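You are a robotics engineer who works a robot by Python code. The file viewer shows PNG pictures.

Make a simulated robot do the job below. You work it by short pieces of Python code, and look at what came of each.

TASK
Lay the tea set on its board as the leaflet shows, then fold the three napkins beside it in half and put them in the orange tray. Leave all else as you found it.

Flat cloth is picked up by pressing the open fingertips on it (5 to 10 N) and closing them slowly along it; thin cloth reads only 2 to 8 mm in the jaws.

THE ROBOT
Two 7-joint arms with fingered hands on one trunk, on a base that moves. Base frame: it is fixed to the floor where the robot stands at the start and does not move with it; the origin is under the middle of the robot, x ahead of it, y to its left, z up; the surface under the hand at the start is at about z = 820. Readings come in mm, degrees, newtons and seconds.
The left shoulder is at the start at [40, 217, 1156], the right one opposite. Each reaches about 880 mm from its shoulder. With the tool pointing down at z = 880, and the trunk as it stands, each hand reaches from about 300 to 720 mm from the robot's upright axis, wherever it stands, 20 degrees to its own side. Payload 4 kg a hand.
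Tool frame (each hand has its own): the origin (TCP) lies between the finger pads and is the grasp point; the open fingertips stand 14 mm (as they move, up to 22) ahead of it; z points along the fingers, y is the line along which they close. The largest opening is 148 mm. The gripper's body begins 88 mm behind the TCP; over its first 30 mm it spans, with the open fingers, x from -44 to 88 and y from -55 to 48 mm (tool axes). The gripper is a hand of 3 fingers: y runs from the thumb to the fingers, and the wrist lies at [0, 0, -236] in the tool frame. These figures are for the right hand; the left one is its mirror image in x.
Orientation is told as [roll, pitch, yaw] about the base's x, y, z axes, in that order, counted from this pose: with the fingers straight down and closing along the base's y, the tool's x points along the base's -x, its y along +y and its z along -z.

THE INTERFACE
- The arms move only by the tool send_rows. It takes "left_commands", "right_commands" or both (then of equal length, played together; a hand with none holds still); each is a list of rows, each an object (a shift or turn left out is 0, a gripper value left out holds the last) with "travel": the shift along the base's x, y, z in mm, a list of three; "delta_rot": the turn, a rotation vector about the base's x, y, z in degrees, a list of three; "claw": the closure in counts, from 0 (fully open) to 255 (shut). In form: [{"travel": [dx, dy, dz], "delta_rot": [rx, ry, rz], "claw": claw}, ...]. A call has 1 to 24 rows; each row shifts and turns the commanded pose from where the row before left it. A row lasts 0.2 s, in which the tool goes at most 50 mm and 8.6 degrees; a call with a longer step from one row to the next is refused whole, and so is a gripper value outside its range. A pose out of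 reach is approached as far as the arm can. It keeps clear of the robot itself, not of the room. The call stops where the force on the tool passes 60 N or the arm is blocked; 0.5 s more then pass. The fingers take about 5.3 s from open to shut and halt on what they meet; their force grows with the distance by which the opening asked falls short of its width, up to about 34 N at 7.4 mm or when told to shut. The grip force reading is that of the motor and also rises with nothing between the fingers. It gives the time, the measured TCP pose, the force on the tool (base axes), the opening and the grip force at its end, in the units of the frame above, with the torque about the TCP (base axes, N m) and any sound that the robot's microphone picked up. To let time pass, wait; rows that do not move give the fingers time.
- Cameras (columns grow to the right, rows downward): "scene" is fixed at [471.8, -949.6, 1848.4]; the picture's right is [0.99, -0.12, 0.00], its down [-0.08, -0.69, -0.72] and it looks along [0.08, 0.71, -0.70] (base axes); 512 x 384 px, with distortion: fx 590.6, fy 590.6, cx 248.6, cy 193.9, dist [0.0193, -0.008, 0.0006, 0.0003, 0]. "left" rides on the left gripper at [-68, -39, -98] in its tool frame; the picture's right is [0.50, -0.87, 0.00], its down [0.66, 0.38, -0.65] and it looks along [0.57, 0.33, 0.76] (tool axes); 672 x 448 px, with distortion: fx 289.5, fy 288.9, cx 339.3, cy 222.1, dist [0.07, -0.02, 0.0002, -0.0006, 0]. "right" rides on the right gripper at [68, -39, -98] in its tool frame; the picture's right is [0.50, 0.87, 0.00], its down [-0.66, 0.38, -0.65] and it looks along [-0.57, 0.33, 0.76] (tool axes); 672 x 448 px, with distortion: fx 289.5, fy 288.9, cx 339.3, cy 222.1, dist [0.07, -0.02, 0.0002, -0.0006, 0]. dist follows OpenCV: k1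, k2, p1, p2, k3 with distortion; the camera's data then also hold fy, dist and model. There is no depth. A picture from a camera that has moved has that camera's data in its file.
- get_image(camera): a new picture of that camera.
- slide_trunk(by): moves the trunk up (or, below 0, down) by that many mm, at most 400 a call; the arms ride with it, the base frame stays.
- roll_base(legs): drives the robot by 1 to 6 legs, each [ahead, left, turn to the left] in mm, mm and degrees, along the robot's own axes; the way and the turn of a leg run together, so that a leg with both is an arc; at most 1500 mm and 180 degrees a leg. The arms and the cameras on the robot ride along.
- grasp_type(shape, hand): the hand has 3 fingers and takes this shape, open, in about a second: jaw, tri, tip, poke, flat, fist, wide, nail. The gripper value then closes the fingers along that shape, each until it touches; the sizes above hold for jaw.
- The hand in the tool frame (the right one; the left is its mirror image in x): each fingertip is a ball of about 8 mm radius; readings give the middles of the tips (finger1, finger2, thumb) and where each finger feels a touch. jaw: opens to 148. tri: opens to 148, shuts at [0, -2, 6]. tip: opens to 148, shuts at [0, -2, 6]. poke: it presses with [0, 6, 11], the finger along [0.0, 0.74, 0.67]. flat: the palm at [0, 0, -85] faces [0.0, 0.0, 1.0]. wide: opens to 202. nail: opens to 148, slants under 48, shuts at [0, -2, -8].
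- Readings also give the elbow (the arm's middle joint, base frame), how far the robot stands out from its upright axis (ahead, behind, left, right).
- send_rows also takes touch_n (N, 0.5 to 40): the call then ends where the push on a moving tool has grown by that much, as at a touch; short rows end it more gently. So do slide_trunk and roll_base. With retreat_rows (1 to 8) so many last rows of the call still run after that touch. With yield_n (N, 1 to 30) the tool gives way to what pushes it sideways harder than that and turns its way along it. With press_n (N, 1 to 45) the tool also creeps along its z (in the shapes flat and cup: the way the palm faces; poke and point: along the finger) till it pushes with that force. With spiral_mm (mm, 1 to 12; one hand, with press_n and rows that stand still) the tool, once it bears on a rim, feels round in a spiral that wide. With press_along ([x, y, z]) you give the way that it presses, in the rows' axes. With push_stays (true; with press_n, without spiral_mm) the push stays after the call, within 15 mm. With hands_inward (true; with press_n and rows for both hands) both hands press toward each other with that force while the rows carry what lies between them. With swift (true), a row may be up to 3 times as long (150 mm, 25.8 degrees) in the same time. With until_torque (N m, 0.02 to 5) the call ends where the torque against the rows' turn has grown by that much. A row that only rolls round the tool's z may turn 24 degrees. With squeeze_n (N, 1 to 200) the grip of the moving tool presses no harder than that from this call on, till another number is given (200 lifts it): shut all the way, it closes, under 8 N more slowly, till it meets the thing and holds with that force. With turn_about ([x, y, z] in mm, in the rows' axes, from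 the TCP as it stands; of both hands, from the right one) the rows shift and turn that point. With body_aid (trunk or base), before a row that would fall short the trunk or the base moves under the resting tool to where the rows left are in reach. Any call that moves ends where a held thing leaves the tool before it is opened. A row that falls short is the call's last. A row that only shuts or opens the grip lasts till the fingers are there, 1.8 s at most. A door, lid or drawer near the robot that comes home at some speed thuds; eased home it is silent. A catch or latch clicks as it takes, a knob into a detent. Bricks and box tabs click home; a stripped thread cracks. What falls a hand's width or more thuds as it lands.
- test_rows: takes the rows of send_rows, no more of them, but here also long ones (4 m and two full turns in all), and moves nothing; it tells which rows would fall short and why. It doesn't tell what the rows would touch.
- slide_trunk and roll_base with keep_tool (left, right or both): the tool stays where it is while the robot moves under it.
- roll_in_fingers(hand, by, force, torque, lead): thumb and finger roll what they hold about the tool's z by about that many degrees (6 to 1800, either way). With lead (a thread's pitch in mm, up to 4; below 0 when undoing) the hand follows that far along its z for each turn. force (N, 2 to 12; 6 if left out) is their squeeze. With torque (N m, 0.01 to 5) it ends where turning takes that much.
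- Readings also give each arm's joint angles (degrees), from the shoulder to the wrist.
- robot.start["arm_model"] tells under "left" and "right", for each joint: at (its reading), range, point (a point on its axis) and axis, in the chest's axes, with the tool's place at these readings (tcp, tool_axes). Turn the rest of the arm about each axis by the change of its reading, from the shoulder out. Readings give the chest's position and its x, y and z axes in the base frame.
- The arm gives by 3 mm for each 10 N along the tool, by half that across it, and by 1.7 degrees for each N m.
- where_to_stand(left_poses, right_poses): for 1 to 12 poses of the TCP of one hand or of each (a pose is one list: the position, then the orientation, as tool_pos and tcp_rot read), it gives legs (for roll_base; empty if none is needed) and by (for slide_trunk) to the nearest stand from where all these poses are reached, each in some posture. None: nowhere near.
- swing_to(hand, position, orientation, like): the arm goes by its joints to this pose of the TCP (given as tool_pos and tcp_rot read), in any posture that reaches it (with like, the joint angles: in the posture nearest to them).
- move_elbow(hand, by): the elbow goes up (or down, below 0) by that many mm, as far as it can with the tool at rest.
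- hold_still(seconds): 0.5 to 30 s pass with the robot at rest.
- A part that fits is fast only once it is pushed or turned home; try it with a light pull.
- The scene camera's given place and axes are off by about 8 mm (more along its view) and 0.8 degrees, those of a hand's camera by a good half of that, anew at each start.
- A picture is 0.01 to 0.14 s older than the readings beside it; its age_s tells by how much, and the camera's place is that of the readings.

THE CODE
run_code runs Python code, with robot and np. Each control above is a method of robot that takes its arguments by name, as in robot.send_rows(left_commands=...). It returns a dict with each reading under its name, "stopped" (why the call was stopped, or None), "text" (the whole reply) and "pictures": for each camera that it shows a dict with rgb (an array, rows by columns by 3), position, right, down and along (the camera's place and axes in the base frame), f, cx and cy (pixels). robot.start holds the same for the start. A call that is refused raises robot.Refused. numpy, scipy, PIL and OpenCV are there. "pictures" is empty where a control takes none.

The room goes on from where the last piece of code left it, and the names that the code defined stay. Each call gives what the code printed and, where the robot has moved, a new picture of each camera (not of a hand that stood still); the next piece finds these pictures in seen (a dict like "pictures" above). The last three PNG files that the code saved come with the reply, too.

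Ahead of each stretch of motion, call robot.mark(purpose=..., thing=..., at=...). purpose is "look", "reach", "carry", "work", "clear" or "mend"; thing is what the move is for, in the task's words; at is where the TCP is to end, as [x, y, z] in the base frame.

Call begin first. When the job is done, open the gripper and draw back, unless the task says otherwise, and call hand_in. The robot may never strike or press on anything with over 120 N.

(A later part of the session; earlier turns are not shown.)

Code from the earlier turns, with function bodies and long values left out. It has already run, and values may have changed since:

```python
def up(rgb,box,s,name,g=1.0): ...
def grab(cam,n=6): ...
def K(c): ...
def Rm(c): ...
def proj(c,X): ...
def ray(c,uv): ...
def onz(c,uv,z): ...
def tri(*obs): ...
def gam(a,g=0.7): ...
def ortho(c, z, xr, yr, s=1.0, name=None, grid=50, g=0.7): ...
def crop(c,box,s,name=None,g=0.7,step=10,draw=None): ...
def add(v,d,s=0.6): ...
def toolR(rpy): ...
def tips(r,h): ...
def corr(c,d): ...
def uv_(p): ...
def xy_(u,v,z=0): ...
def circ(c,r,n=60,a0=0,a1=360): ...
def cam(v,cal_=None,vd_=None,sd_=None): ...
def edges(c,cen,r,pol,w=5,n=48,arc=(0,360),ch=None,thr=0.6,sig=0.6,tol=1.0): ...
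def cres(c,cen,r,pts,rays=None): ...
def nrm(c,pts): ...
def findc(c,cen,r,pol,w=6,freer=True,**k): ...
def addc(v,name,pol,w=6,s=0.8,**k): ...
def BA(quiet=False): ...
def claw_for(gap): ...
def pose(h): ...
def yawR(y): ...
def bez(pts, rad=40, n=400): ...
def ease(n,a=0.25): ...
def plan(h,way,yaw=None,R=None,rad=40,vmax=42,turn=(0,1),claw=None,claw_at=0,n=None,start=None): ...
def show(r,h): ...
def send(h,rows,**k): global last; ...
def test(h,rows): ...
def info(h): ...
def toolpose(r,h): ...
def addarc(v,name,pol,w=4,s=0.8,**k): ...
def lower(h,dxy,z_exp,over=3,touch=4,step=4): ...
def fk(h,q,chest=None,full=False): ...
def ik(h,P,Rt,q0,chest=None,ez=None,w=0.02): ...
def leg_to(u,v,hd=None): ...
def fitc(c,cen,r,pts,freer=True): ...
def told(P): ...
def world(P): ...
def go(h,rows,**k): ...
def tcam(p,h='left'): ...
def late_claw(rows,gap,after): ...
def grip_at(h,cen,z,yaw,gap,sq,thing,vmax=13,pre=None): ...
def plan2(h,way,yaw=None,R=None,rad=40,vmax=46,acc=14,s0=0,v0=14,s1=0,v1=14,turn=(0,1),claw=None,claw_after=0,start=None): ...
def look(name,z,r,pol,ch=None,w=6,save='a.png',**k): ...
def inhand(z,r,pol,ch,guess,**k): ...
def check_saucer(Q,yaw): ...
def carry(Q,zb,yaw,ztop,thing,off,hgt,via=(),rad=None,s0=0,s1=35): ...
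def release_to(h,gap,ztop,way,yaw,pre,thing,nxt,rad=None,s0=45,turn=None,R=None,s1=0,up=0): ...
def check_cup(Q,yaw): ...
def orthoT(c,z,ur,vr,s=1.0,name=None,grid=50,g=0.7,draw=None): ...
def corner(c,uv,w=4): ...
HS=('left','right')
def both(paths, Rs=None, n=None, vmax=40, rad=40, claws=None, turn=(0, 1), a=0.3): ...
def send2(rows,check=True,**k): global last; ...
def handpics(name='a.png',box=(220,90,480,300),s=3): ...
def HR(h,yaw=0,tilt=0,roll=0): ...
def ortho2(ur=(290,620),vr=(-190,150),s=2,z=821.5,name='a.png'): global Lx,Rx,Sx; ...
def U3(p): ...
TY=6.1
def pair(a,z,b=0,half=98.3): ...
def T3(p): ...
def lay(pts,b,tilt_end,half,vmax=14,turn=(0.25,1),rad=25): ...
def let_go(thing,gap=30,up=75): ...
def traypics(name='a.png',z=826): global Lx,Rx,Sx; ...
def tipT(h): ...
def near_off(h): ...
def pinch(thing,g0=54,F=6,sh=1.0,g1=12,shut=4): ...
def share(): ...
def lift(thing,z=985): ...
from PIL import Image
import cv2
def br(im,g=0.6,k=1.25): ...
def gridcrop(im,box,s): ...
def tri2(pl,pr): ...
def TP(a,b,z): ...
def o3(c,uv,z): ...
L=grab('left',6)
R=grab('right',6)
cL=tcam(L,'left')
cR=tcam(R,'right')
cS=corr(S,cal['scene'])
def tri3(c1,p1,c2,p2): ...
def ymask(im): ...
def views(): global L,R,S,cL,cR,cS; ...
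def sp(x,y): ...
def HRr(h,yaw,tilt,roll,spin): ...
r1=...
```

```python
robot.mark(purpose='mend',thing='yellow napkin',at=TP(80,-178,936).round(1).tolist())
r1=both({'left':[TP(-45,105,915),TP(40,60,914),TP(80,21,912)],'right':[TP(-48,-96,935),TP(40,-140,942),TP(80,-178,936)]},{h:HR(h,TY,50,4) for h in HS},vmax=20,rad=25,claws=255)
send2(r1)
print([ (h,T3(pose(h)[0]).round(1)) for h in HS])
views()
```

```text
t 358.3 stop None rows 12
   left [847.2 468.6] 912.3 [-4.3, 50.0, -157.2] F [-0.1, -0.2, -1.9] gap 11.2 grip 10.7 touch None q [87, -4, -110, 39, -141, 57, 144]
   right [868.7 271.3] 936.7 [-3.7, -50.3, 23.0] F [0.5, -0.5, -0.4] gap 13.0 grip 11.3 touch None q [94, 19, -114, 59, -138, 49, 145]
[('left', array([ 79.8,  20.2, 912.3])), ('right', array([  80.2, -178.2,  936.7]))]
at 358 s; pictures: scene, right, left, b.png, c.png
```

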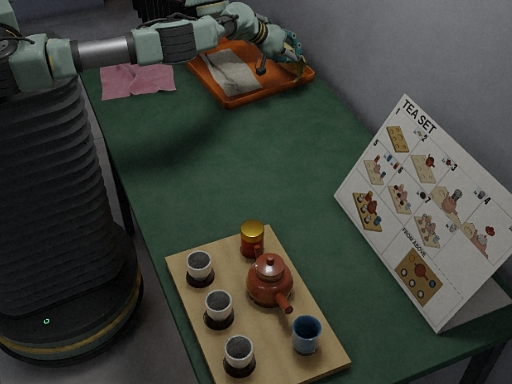

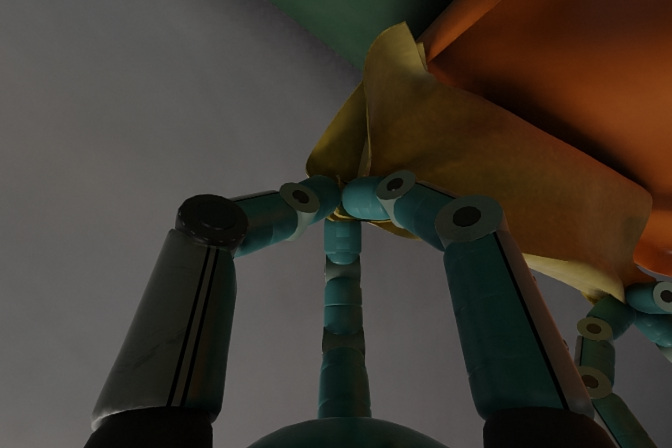

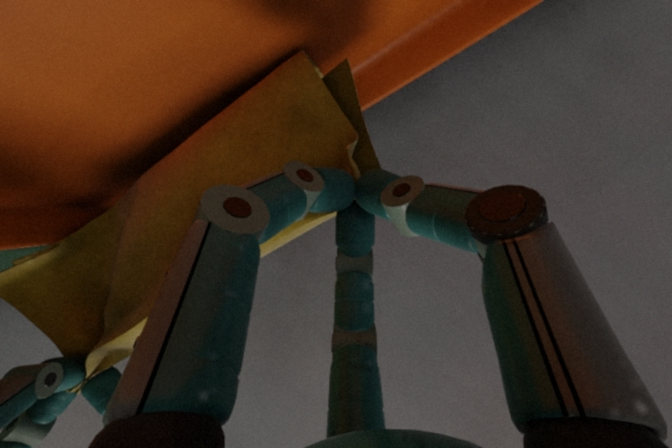

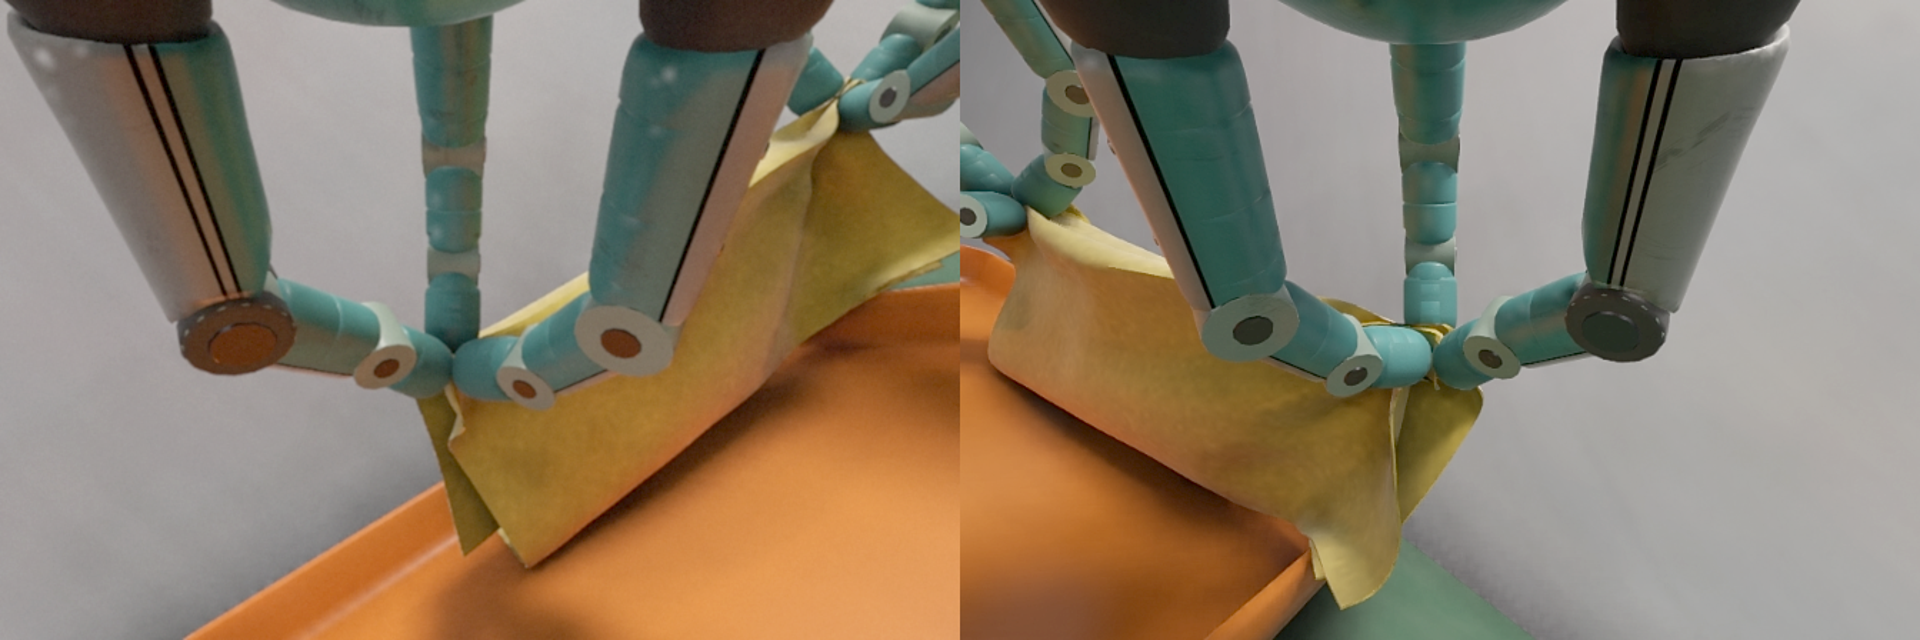

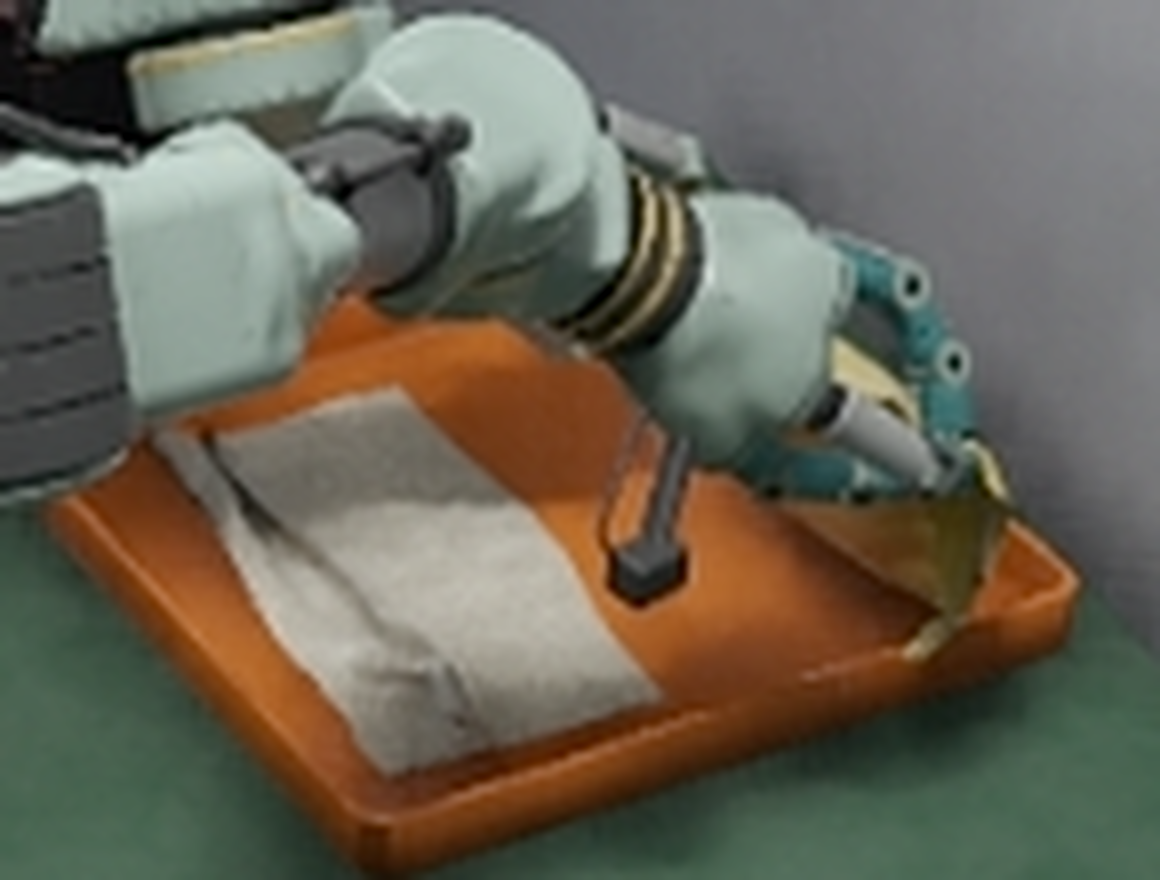

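```python
robot.mark(purpose='mend',thing='yellow napkin',at=TP(25,-103,875).round(1).tolist())
r1=both({'left':[TP(73,40,898),TP(56,71,883),TP(25,98,876)],'right':[TP(73,-161,906),TP(56,-130,882),TP(25,-103,875)]},{h:HR(h,TY,42,4) for h in HS},vmax=13,rad=20,claws=255)
send2(r1)
print([ (h,T3(pose(h)[0]).round(1)) for h in HS])
views()
```

```text
t 362.1 stop None rows 12
   left [784. 541.] 875.9 [-3.6, 41.9, -156.4] F [-0.3, -0.2, -1.7] gap 11.2 grip 11.4 touch None q [91, 12, -113, 66, -142, 63, 150]
   right [805.9 341. ] 874.2 [-4.0, -42.0, 23.3] F [1.2, -0.1, -0.4] gap 13.0 grip 11.3 touch None q [92, 12, -117, 66, -138, 58, 150]
[('left', array([ 24.7,  98.9, 875.9])), ('right', array([  25.2, -102.3,  874.2]))]
at 362 s; pictures: scene, right, left, b.png, c.png
```

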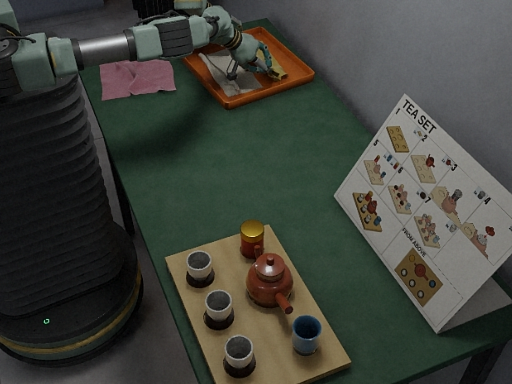

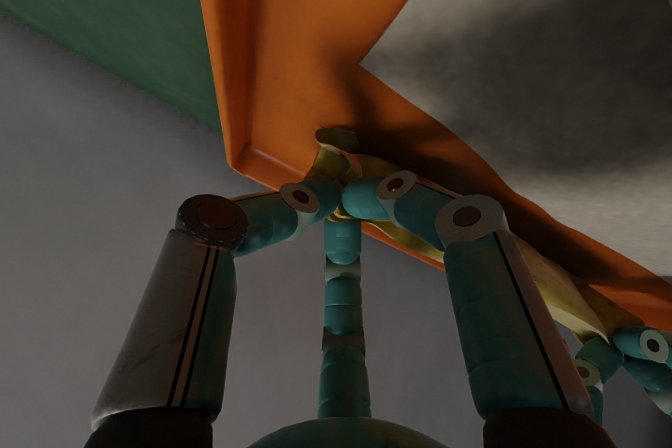

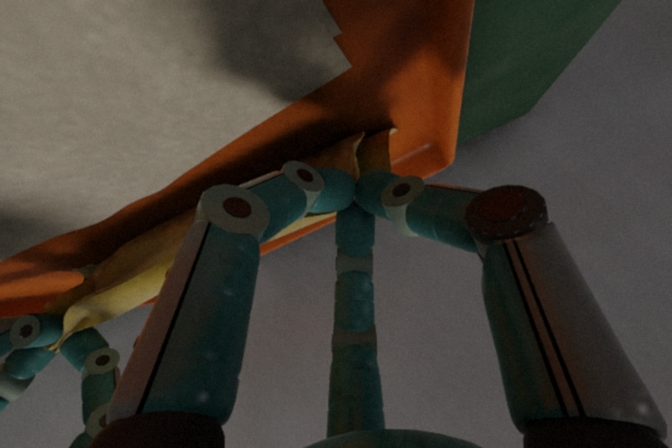

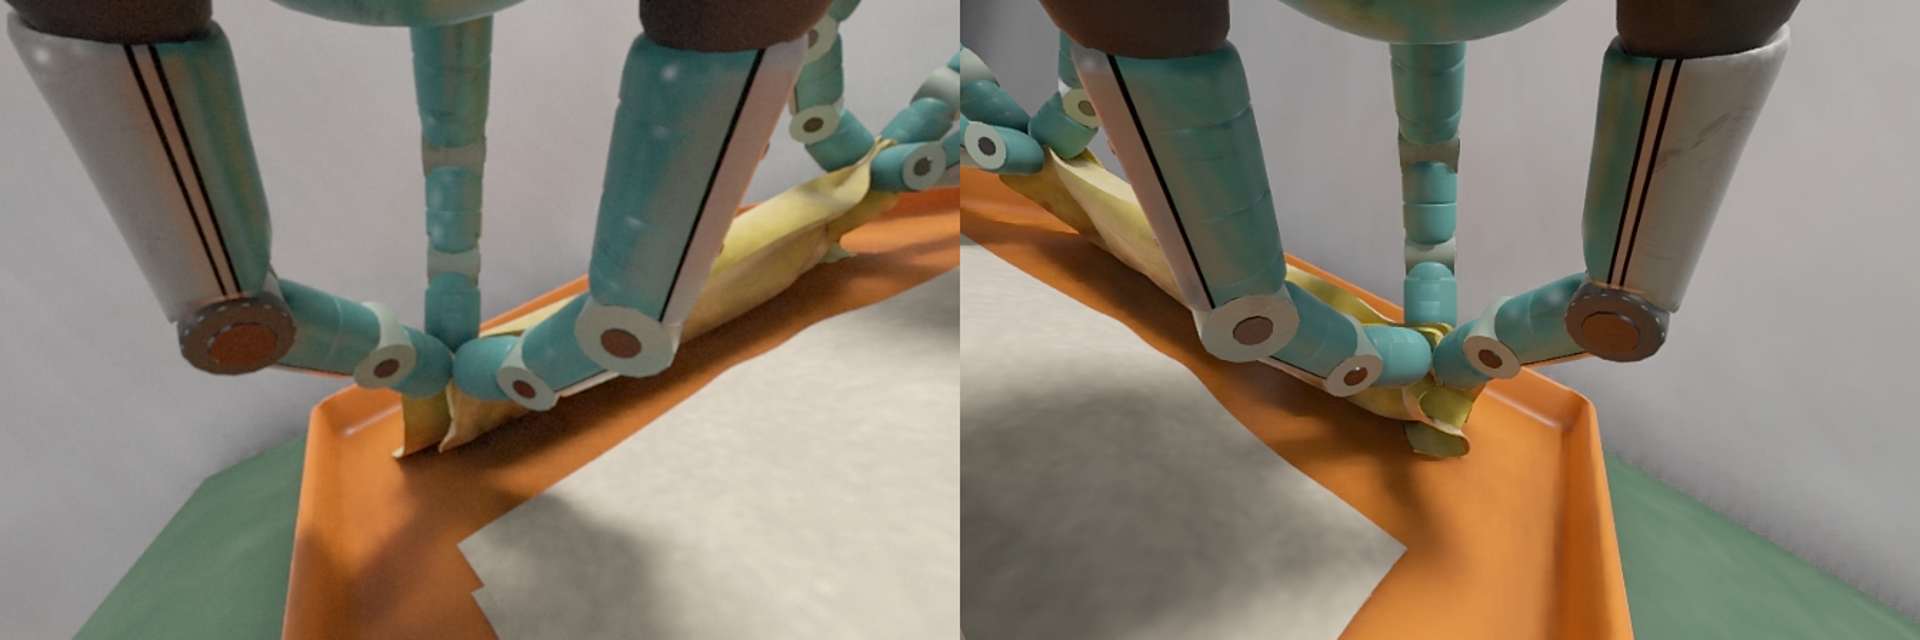

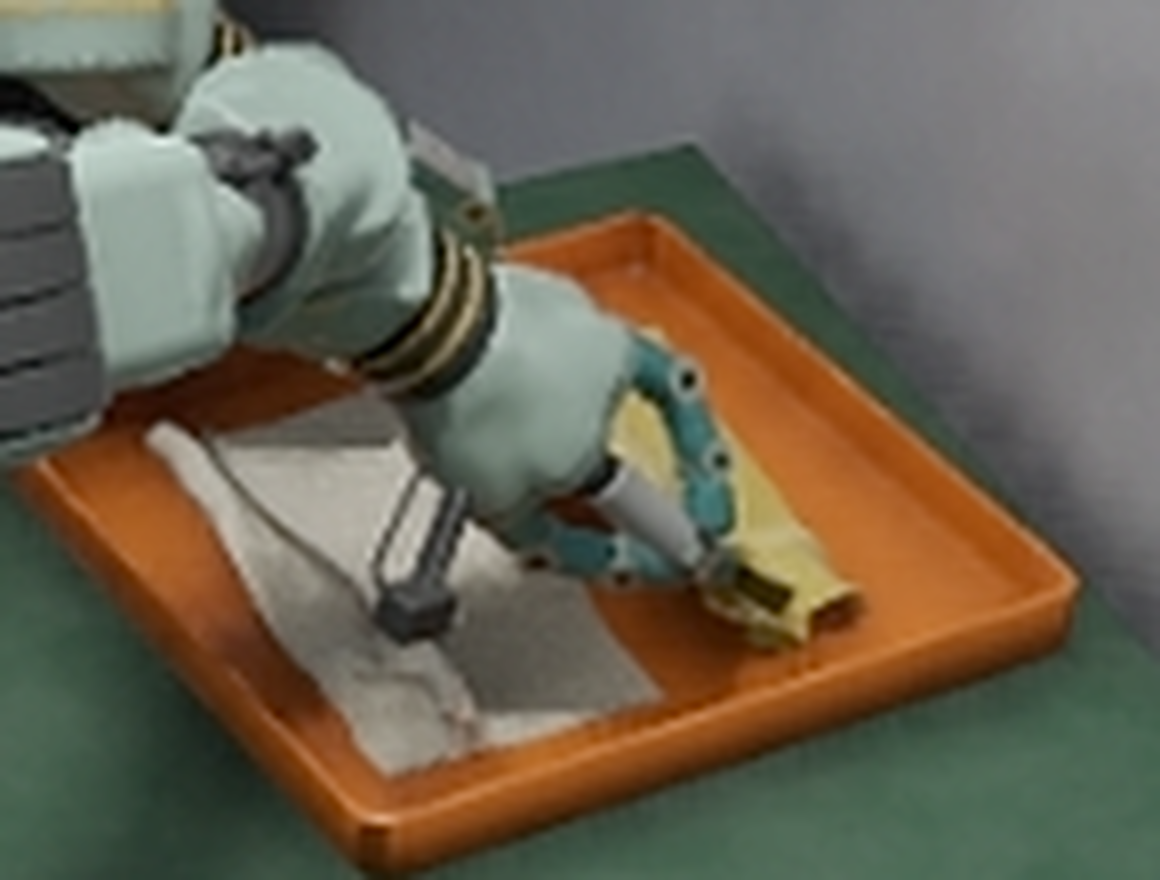

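```python
Image.fromarray(np.hstack([gridcrop(R['rgb'],(290,100,410,210),7.5),gridcrop(L['rgb'],(20,230,140,340),7.5)])).save('a.png')
S2=grab('scene',40)
Image.fromarray(cv2.resize(br(S2['rgb'],0.7)[55:95,255:300],None,fx=22,fy=22,interpolation=cv2.INTER_LANCZOS4)).save('c.png')
for px in [(358,148),(353,130),(330,127),(316,135)]: print(px,o3(cR,px,826))
print('top corner',o3(cS,sp(862,600),828),'curl',o3(cS,sp(805,640),828),o3(cS,sp(755,640),826))
```

```text
(358, 148) [ 60.6 -98.6 826. ]
(353, 130) [  45.7 -108.8  826. ]
(330, 127) [  55.8 -119.3  826. ]
(316, 135) [  73.7 -122.9  826. ]
top corner [  97.8 -109.2  828. ] curl [  64.8 -121.6  828. ] [  49.8 -109.8  826. ]
at 362 s; pictures: a.png, c.png
```

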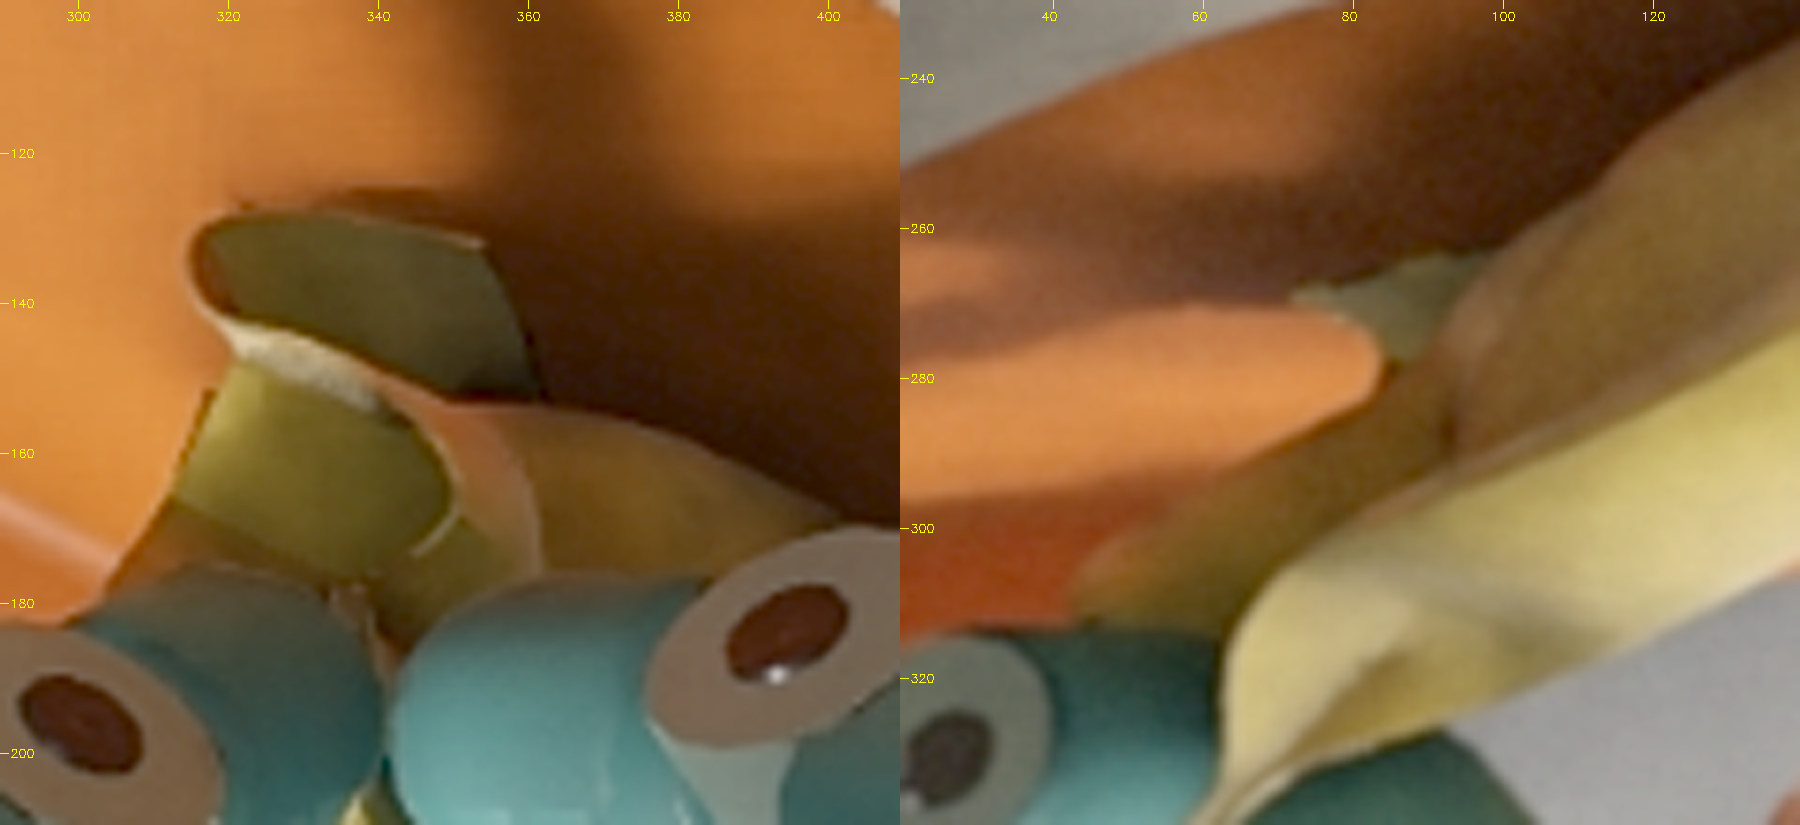

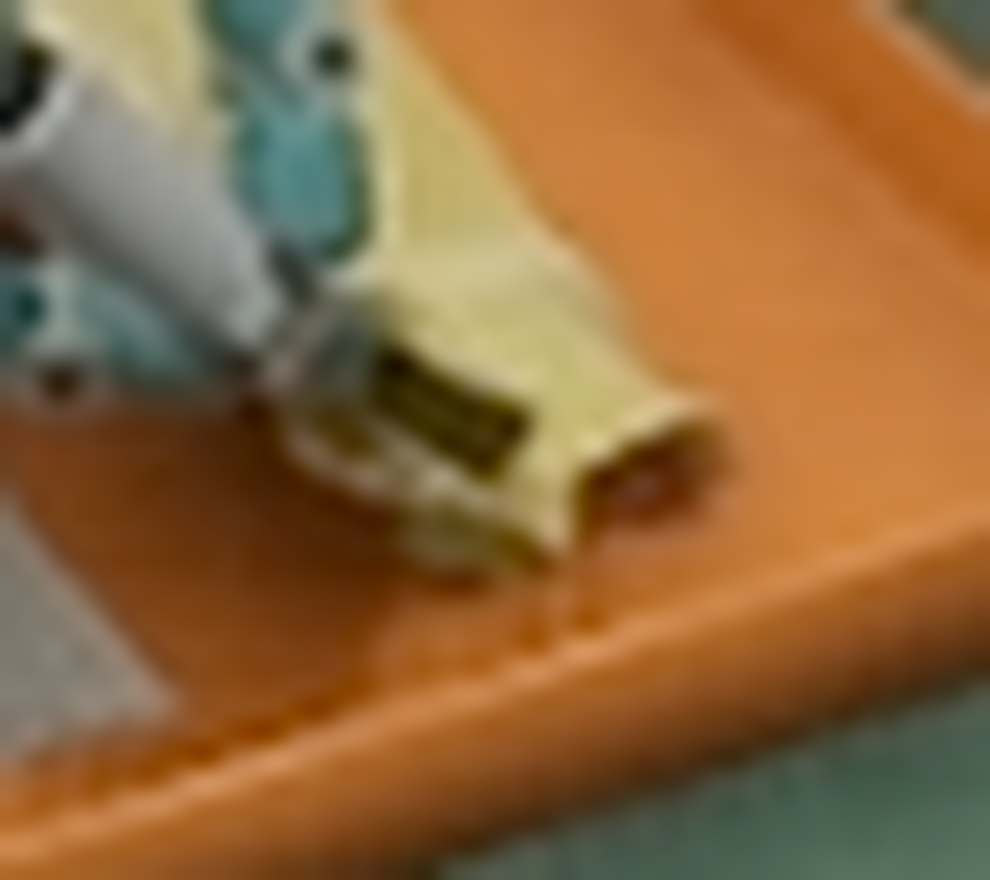

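```python
robot.mark(purpose='mend',thing='yellow napkin',at=TP(-42,-98,880).round(1).tolist())
r1=both({'left':[TP(-10,101,884),TP(-42,103,890)],'right':[TP(-18,-100,875),TP(-42,-98,880)]},{h:HR(h,TY,34,4) for h in HS},vmax=11,rad=15,claws=255)
send2(r1)
print([ (h,T3(pose(h)[0]).round(1)) for h in HS])
views()
Image.fromarray(np.hstack([gridcrop(R['rgb'],(290,90,410,210),7),gridcrop(L['rgb'],(20,220,140,340),7)])).save('a.png')
```

```text
t 364.4 stop None rows 8
   left [717.7 537.9] 889.6 [-4.1, 33.9, -156.9] F [0.1, -0.4, -1.1] gap 11.2 grip 11.2 touch None q [96, 16, -115, 81, -137, 72, 150]
   right [738.5 337.3] 880.1 [-4.1, -34.0, 23.3] F [0.5, 0.1, -0.4] gap 13.0 grip 11.3 touch None q [96, 17, -117, 80, -135, 67, 150]
[('left', array([-41.6, 102.9, 889.6])), ('right', array([-42.2, -98.8, 880.1]))]
at 365 s; pictures: scene, right, left, b.png, c.png, a.png
```

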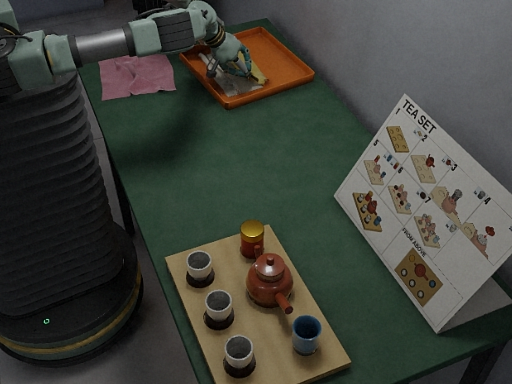

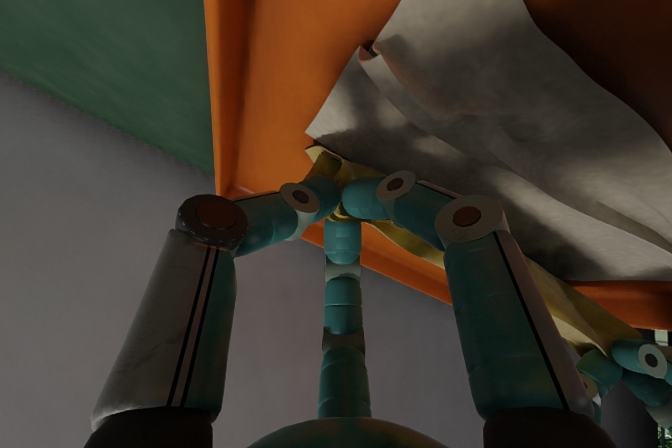

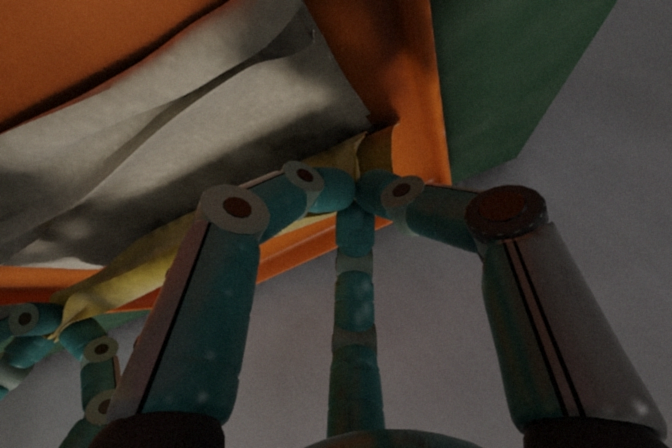

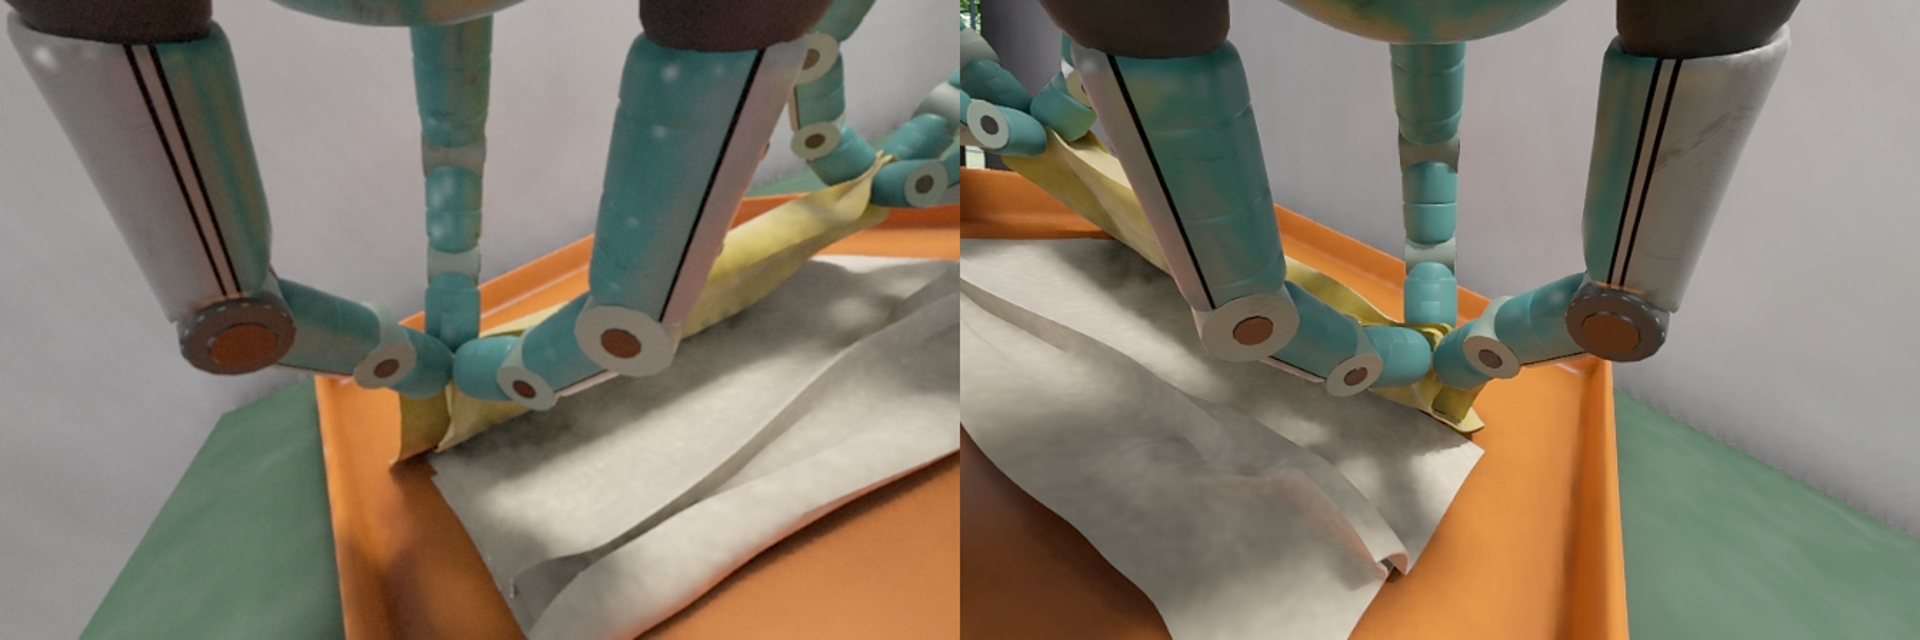

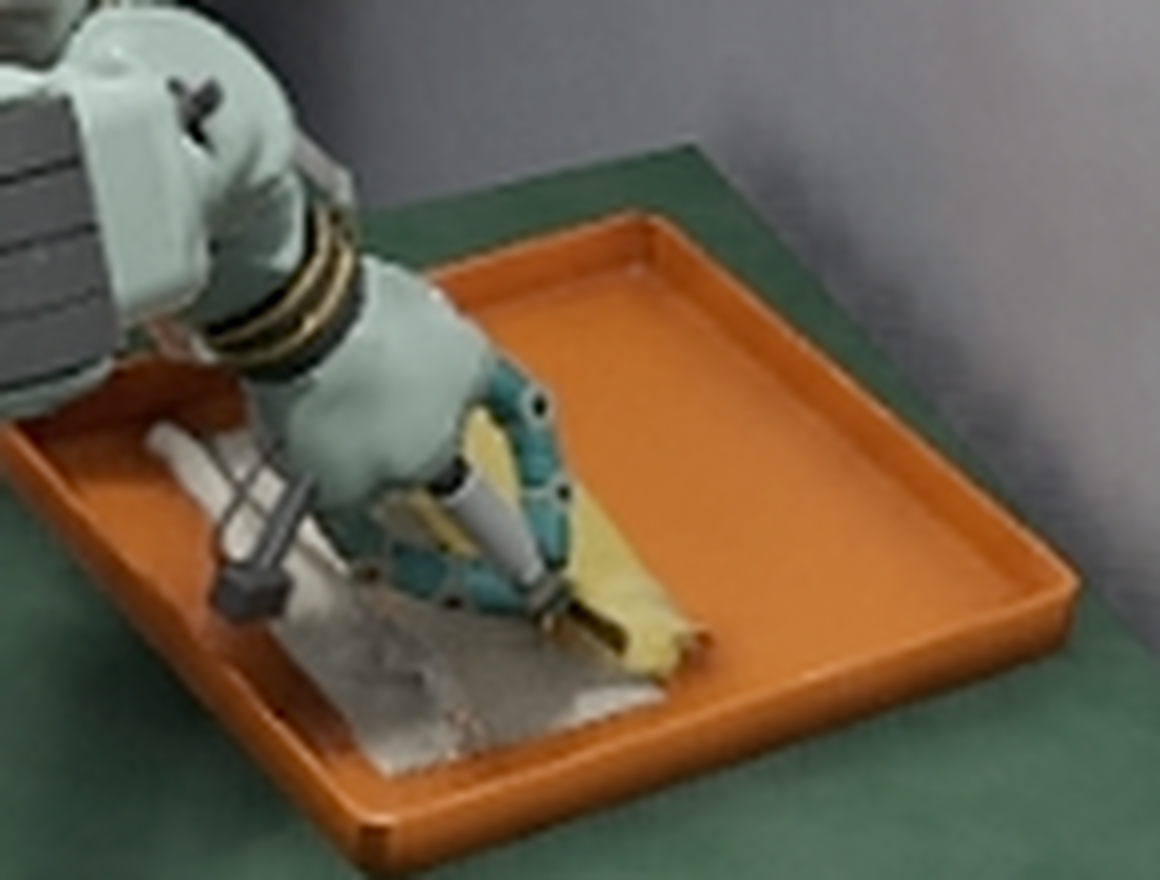

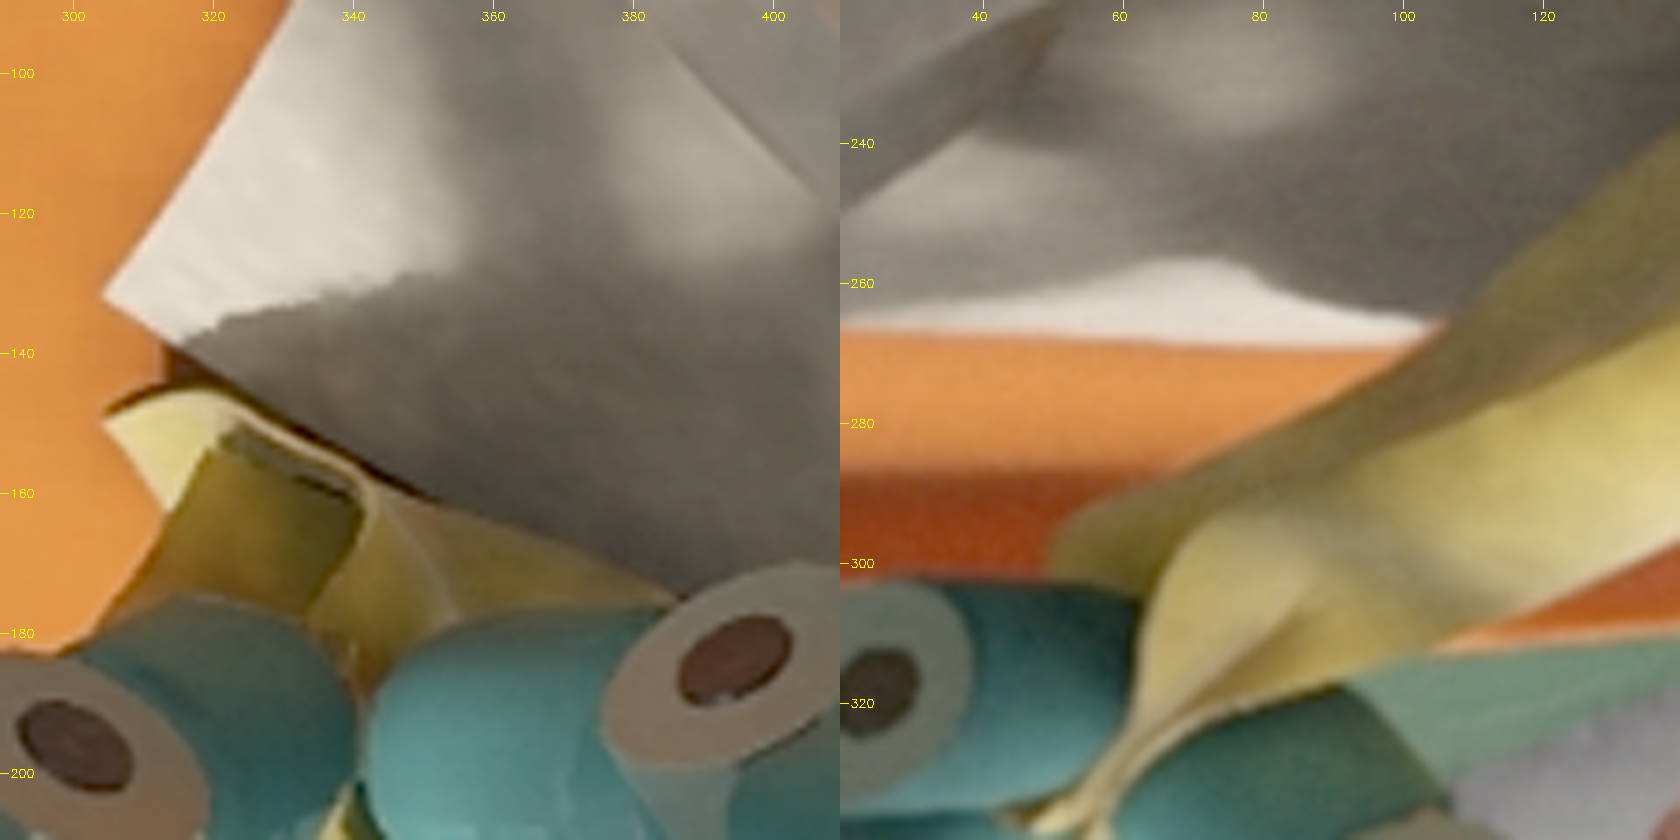

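```python
R=grab('right',12); cR=tcam(R,'right')
Image.fromarray(gridcrop(R['rgb'],(292,125,362,185),15)).save('a.png')
S2=grab('scene',40)
Image.fromarray(cv2.resize(br(S2['rgb'],0.7)[60:100,238:283],None,fx=22,fy=22,interpolation=cv2.INTER_LANCZOS4)).save('c.png')
for z in (825,830,835): print(z,[o3(cR,px,z) for px in [(304.5,150),(319,145.5),(314,163)]], o3(cS,sp(668,682),z),o3(cS,sp(708,636),z))
print(tri3(cR,(304.5,150),cS,sp(670,680)))
```

```text
825 [array([  22.7, -119.4,  825. ]), array([   8.6, -113.2,  825. ]), array([  32.8, -108.6,  825. ])] [   7.7 -116.5  825. ] [ 36.3 -97.4 825. ]
830 [array([  13.9, -120.1,  830. ]), array([   0.4, -114.2,  830. ]), array([  23.4, -109.9,  830. ])] [   4.  -122.8  830. ] [  32.5 -103.8  830. ]
835 [array([   5.1, -120.7,  835. ]), array([  -7.7, -115.2,  835. ]), array([  14.1, -111.1,  835. ])] [   0.3 -129.1  835. ] [  28.6 -110.2  835. ]
(array([   6.1, -121.5,  832.1]), 4.5)
at 365 s; pictures: a.png, c.png
```

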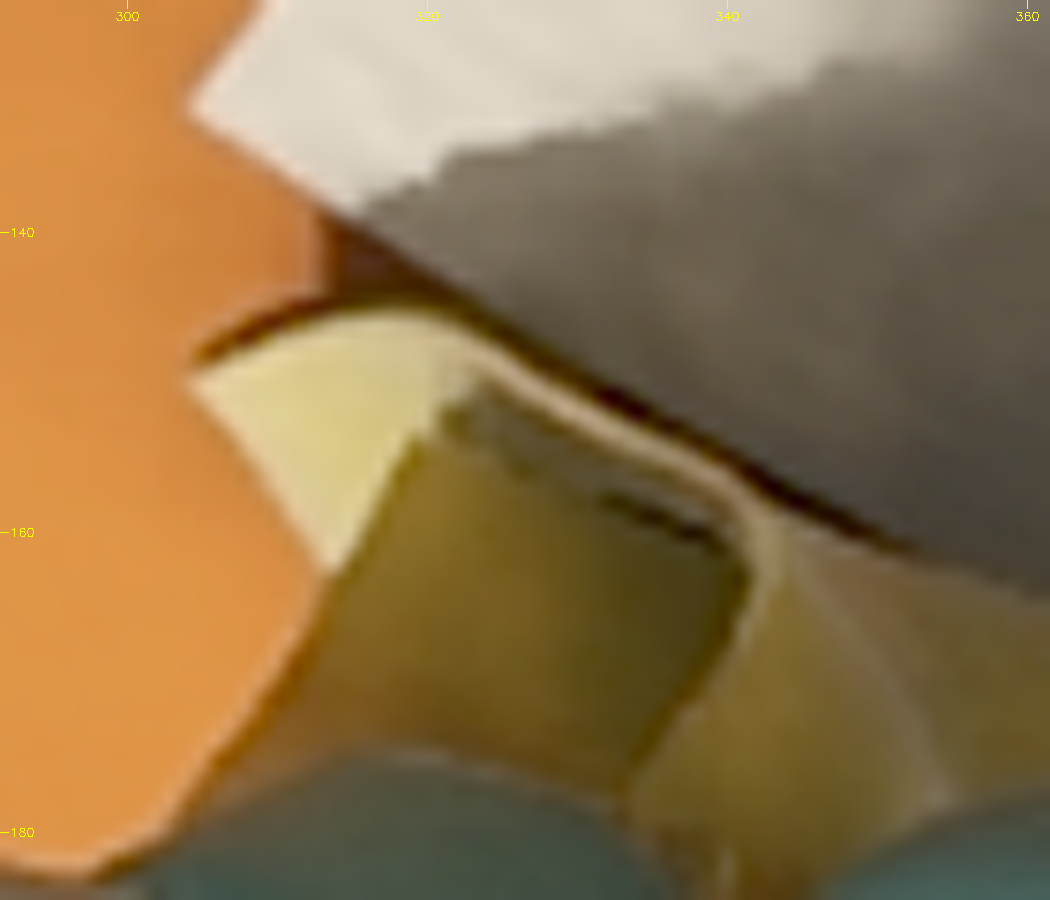

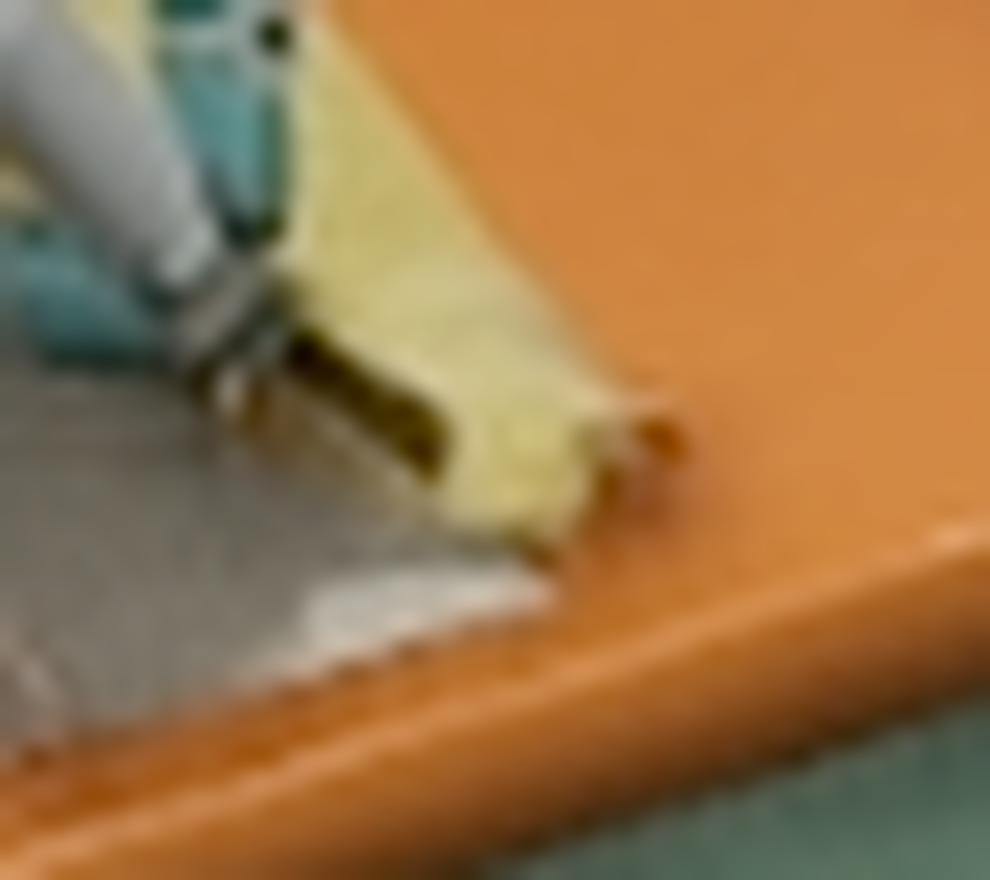

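```python
robot.mark(purpose='mend',thing='yellow napkin',at=TP(-76,-98,882).round(1).tolist())
r1=both({'left':[TP(-76,103,892)],'right':[TP(-76,-98,882)]},{h:HR(h,TY,28,4) for h in HS},vmax=10,claws=255)
send2(r1)
print([ (h,T3(pose(h)[0]).round(1)) for h in HS])
views()
S2=grab('scene',40)
Image.fromarray(cv2.resize(br(S2['rgb'],0.7)[60:100,228:273],None,fx=22,fy=22,interpolation=cv2.INTER_LANCZOS4)).save('c.png')
Image.fromarray(np.hstack([gridcrop(R['rgb'],(280,110,380,210),8),gridcrop(L['rgb'],(330,110,430,210),8)])).save('a.png')
```

```text
t 366.1 stop None rows 5
   left [683.1 533.8] 892.1 [-4.2, 28.2, -156.9] F [0.0, -0.4, -0.6] gap 11.2 grip 10.8 touch None q [98, 18, -114, 86, -132, 76, 148]
   right [705.4 334.5] 881.9 [-3.9, -27.9, 23.1] F [0.7, 0.2, -1.1] gap 13.0 grip 10.6 touch None q [98, 18, -117, 85, -130, 71, 147]
[('left', array([-76.5, 102.5, 892.1])), ('right', array([-75.5, -98. , 881.9]))]
at 366 s; pictures: scene, right, left, b.png, c.png, a.png
```

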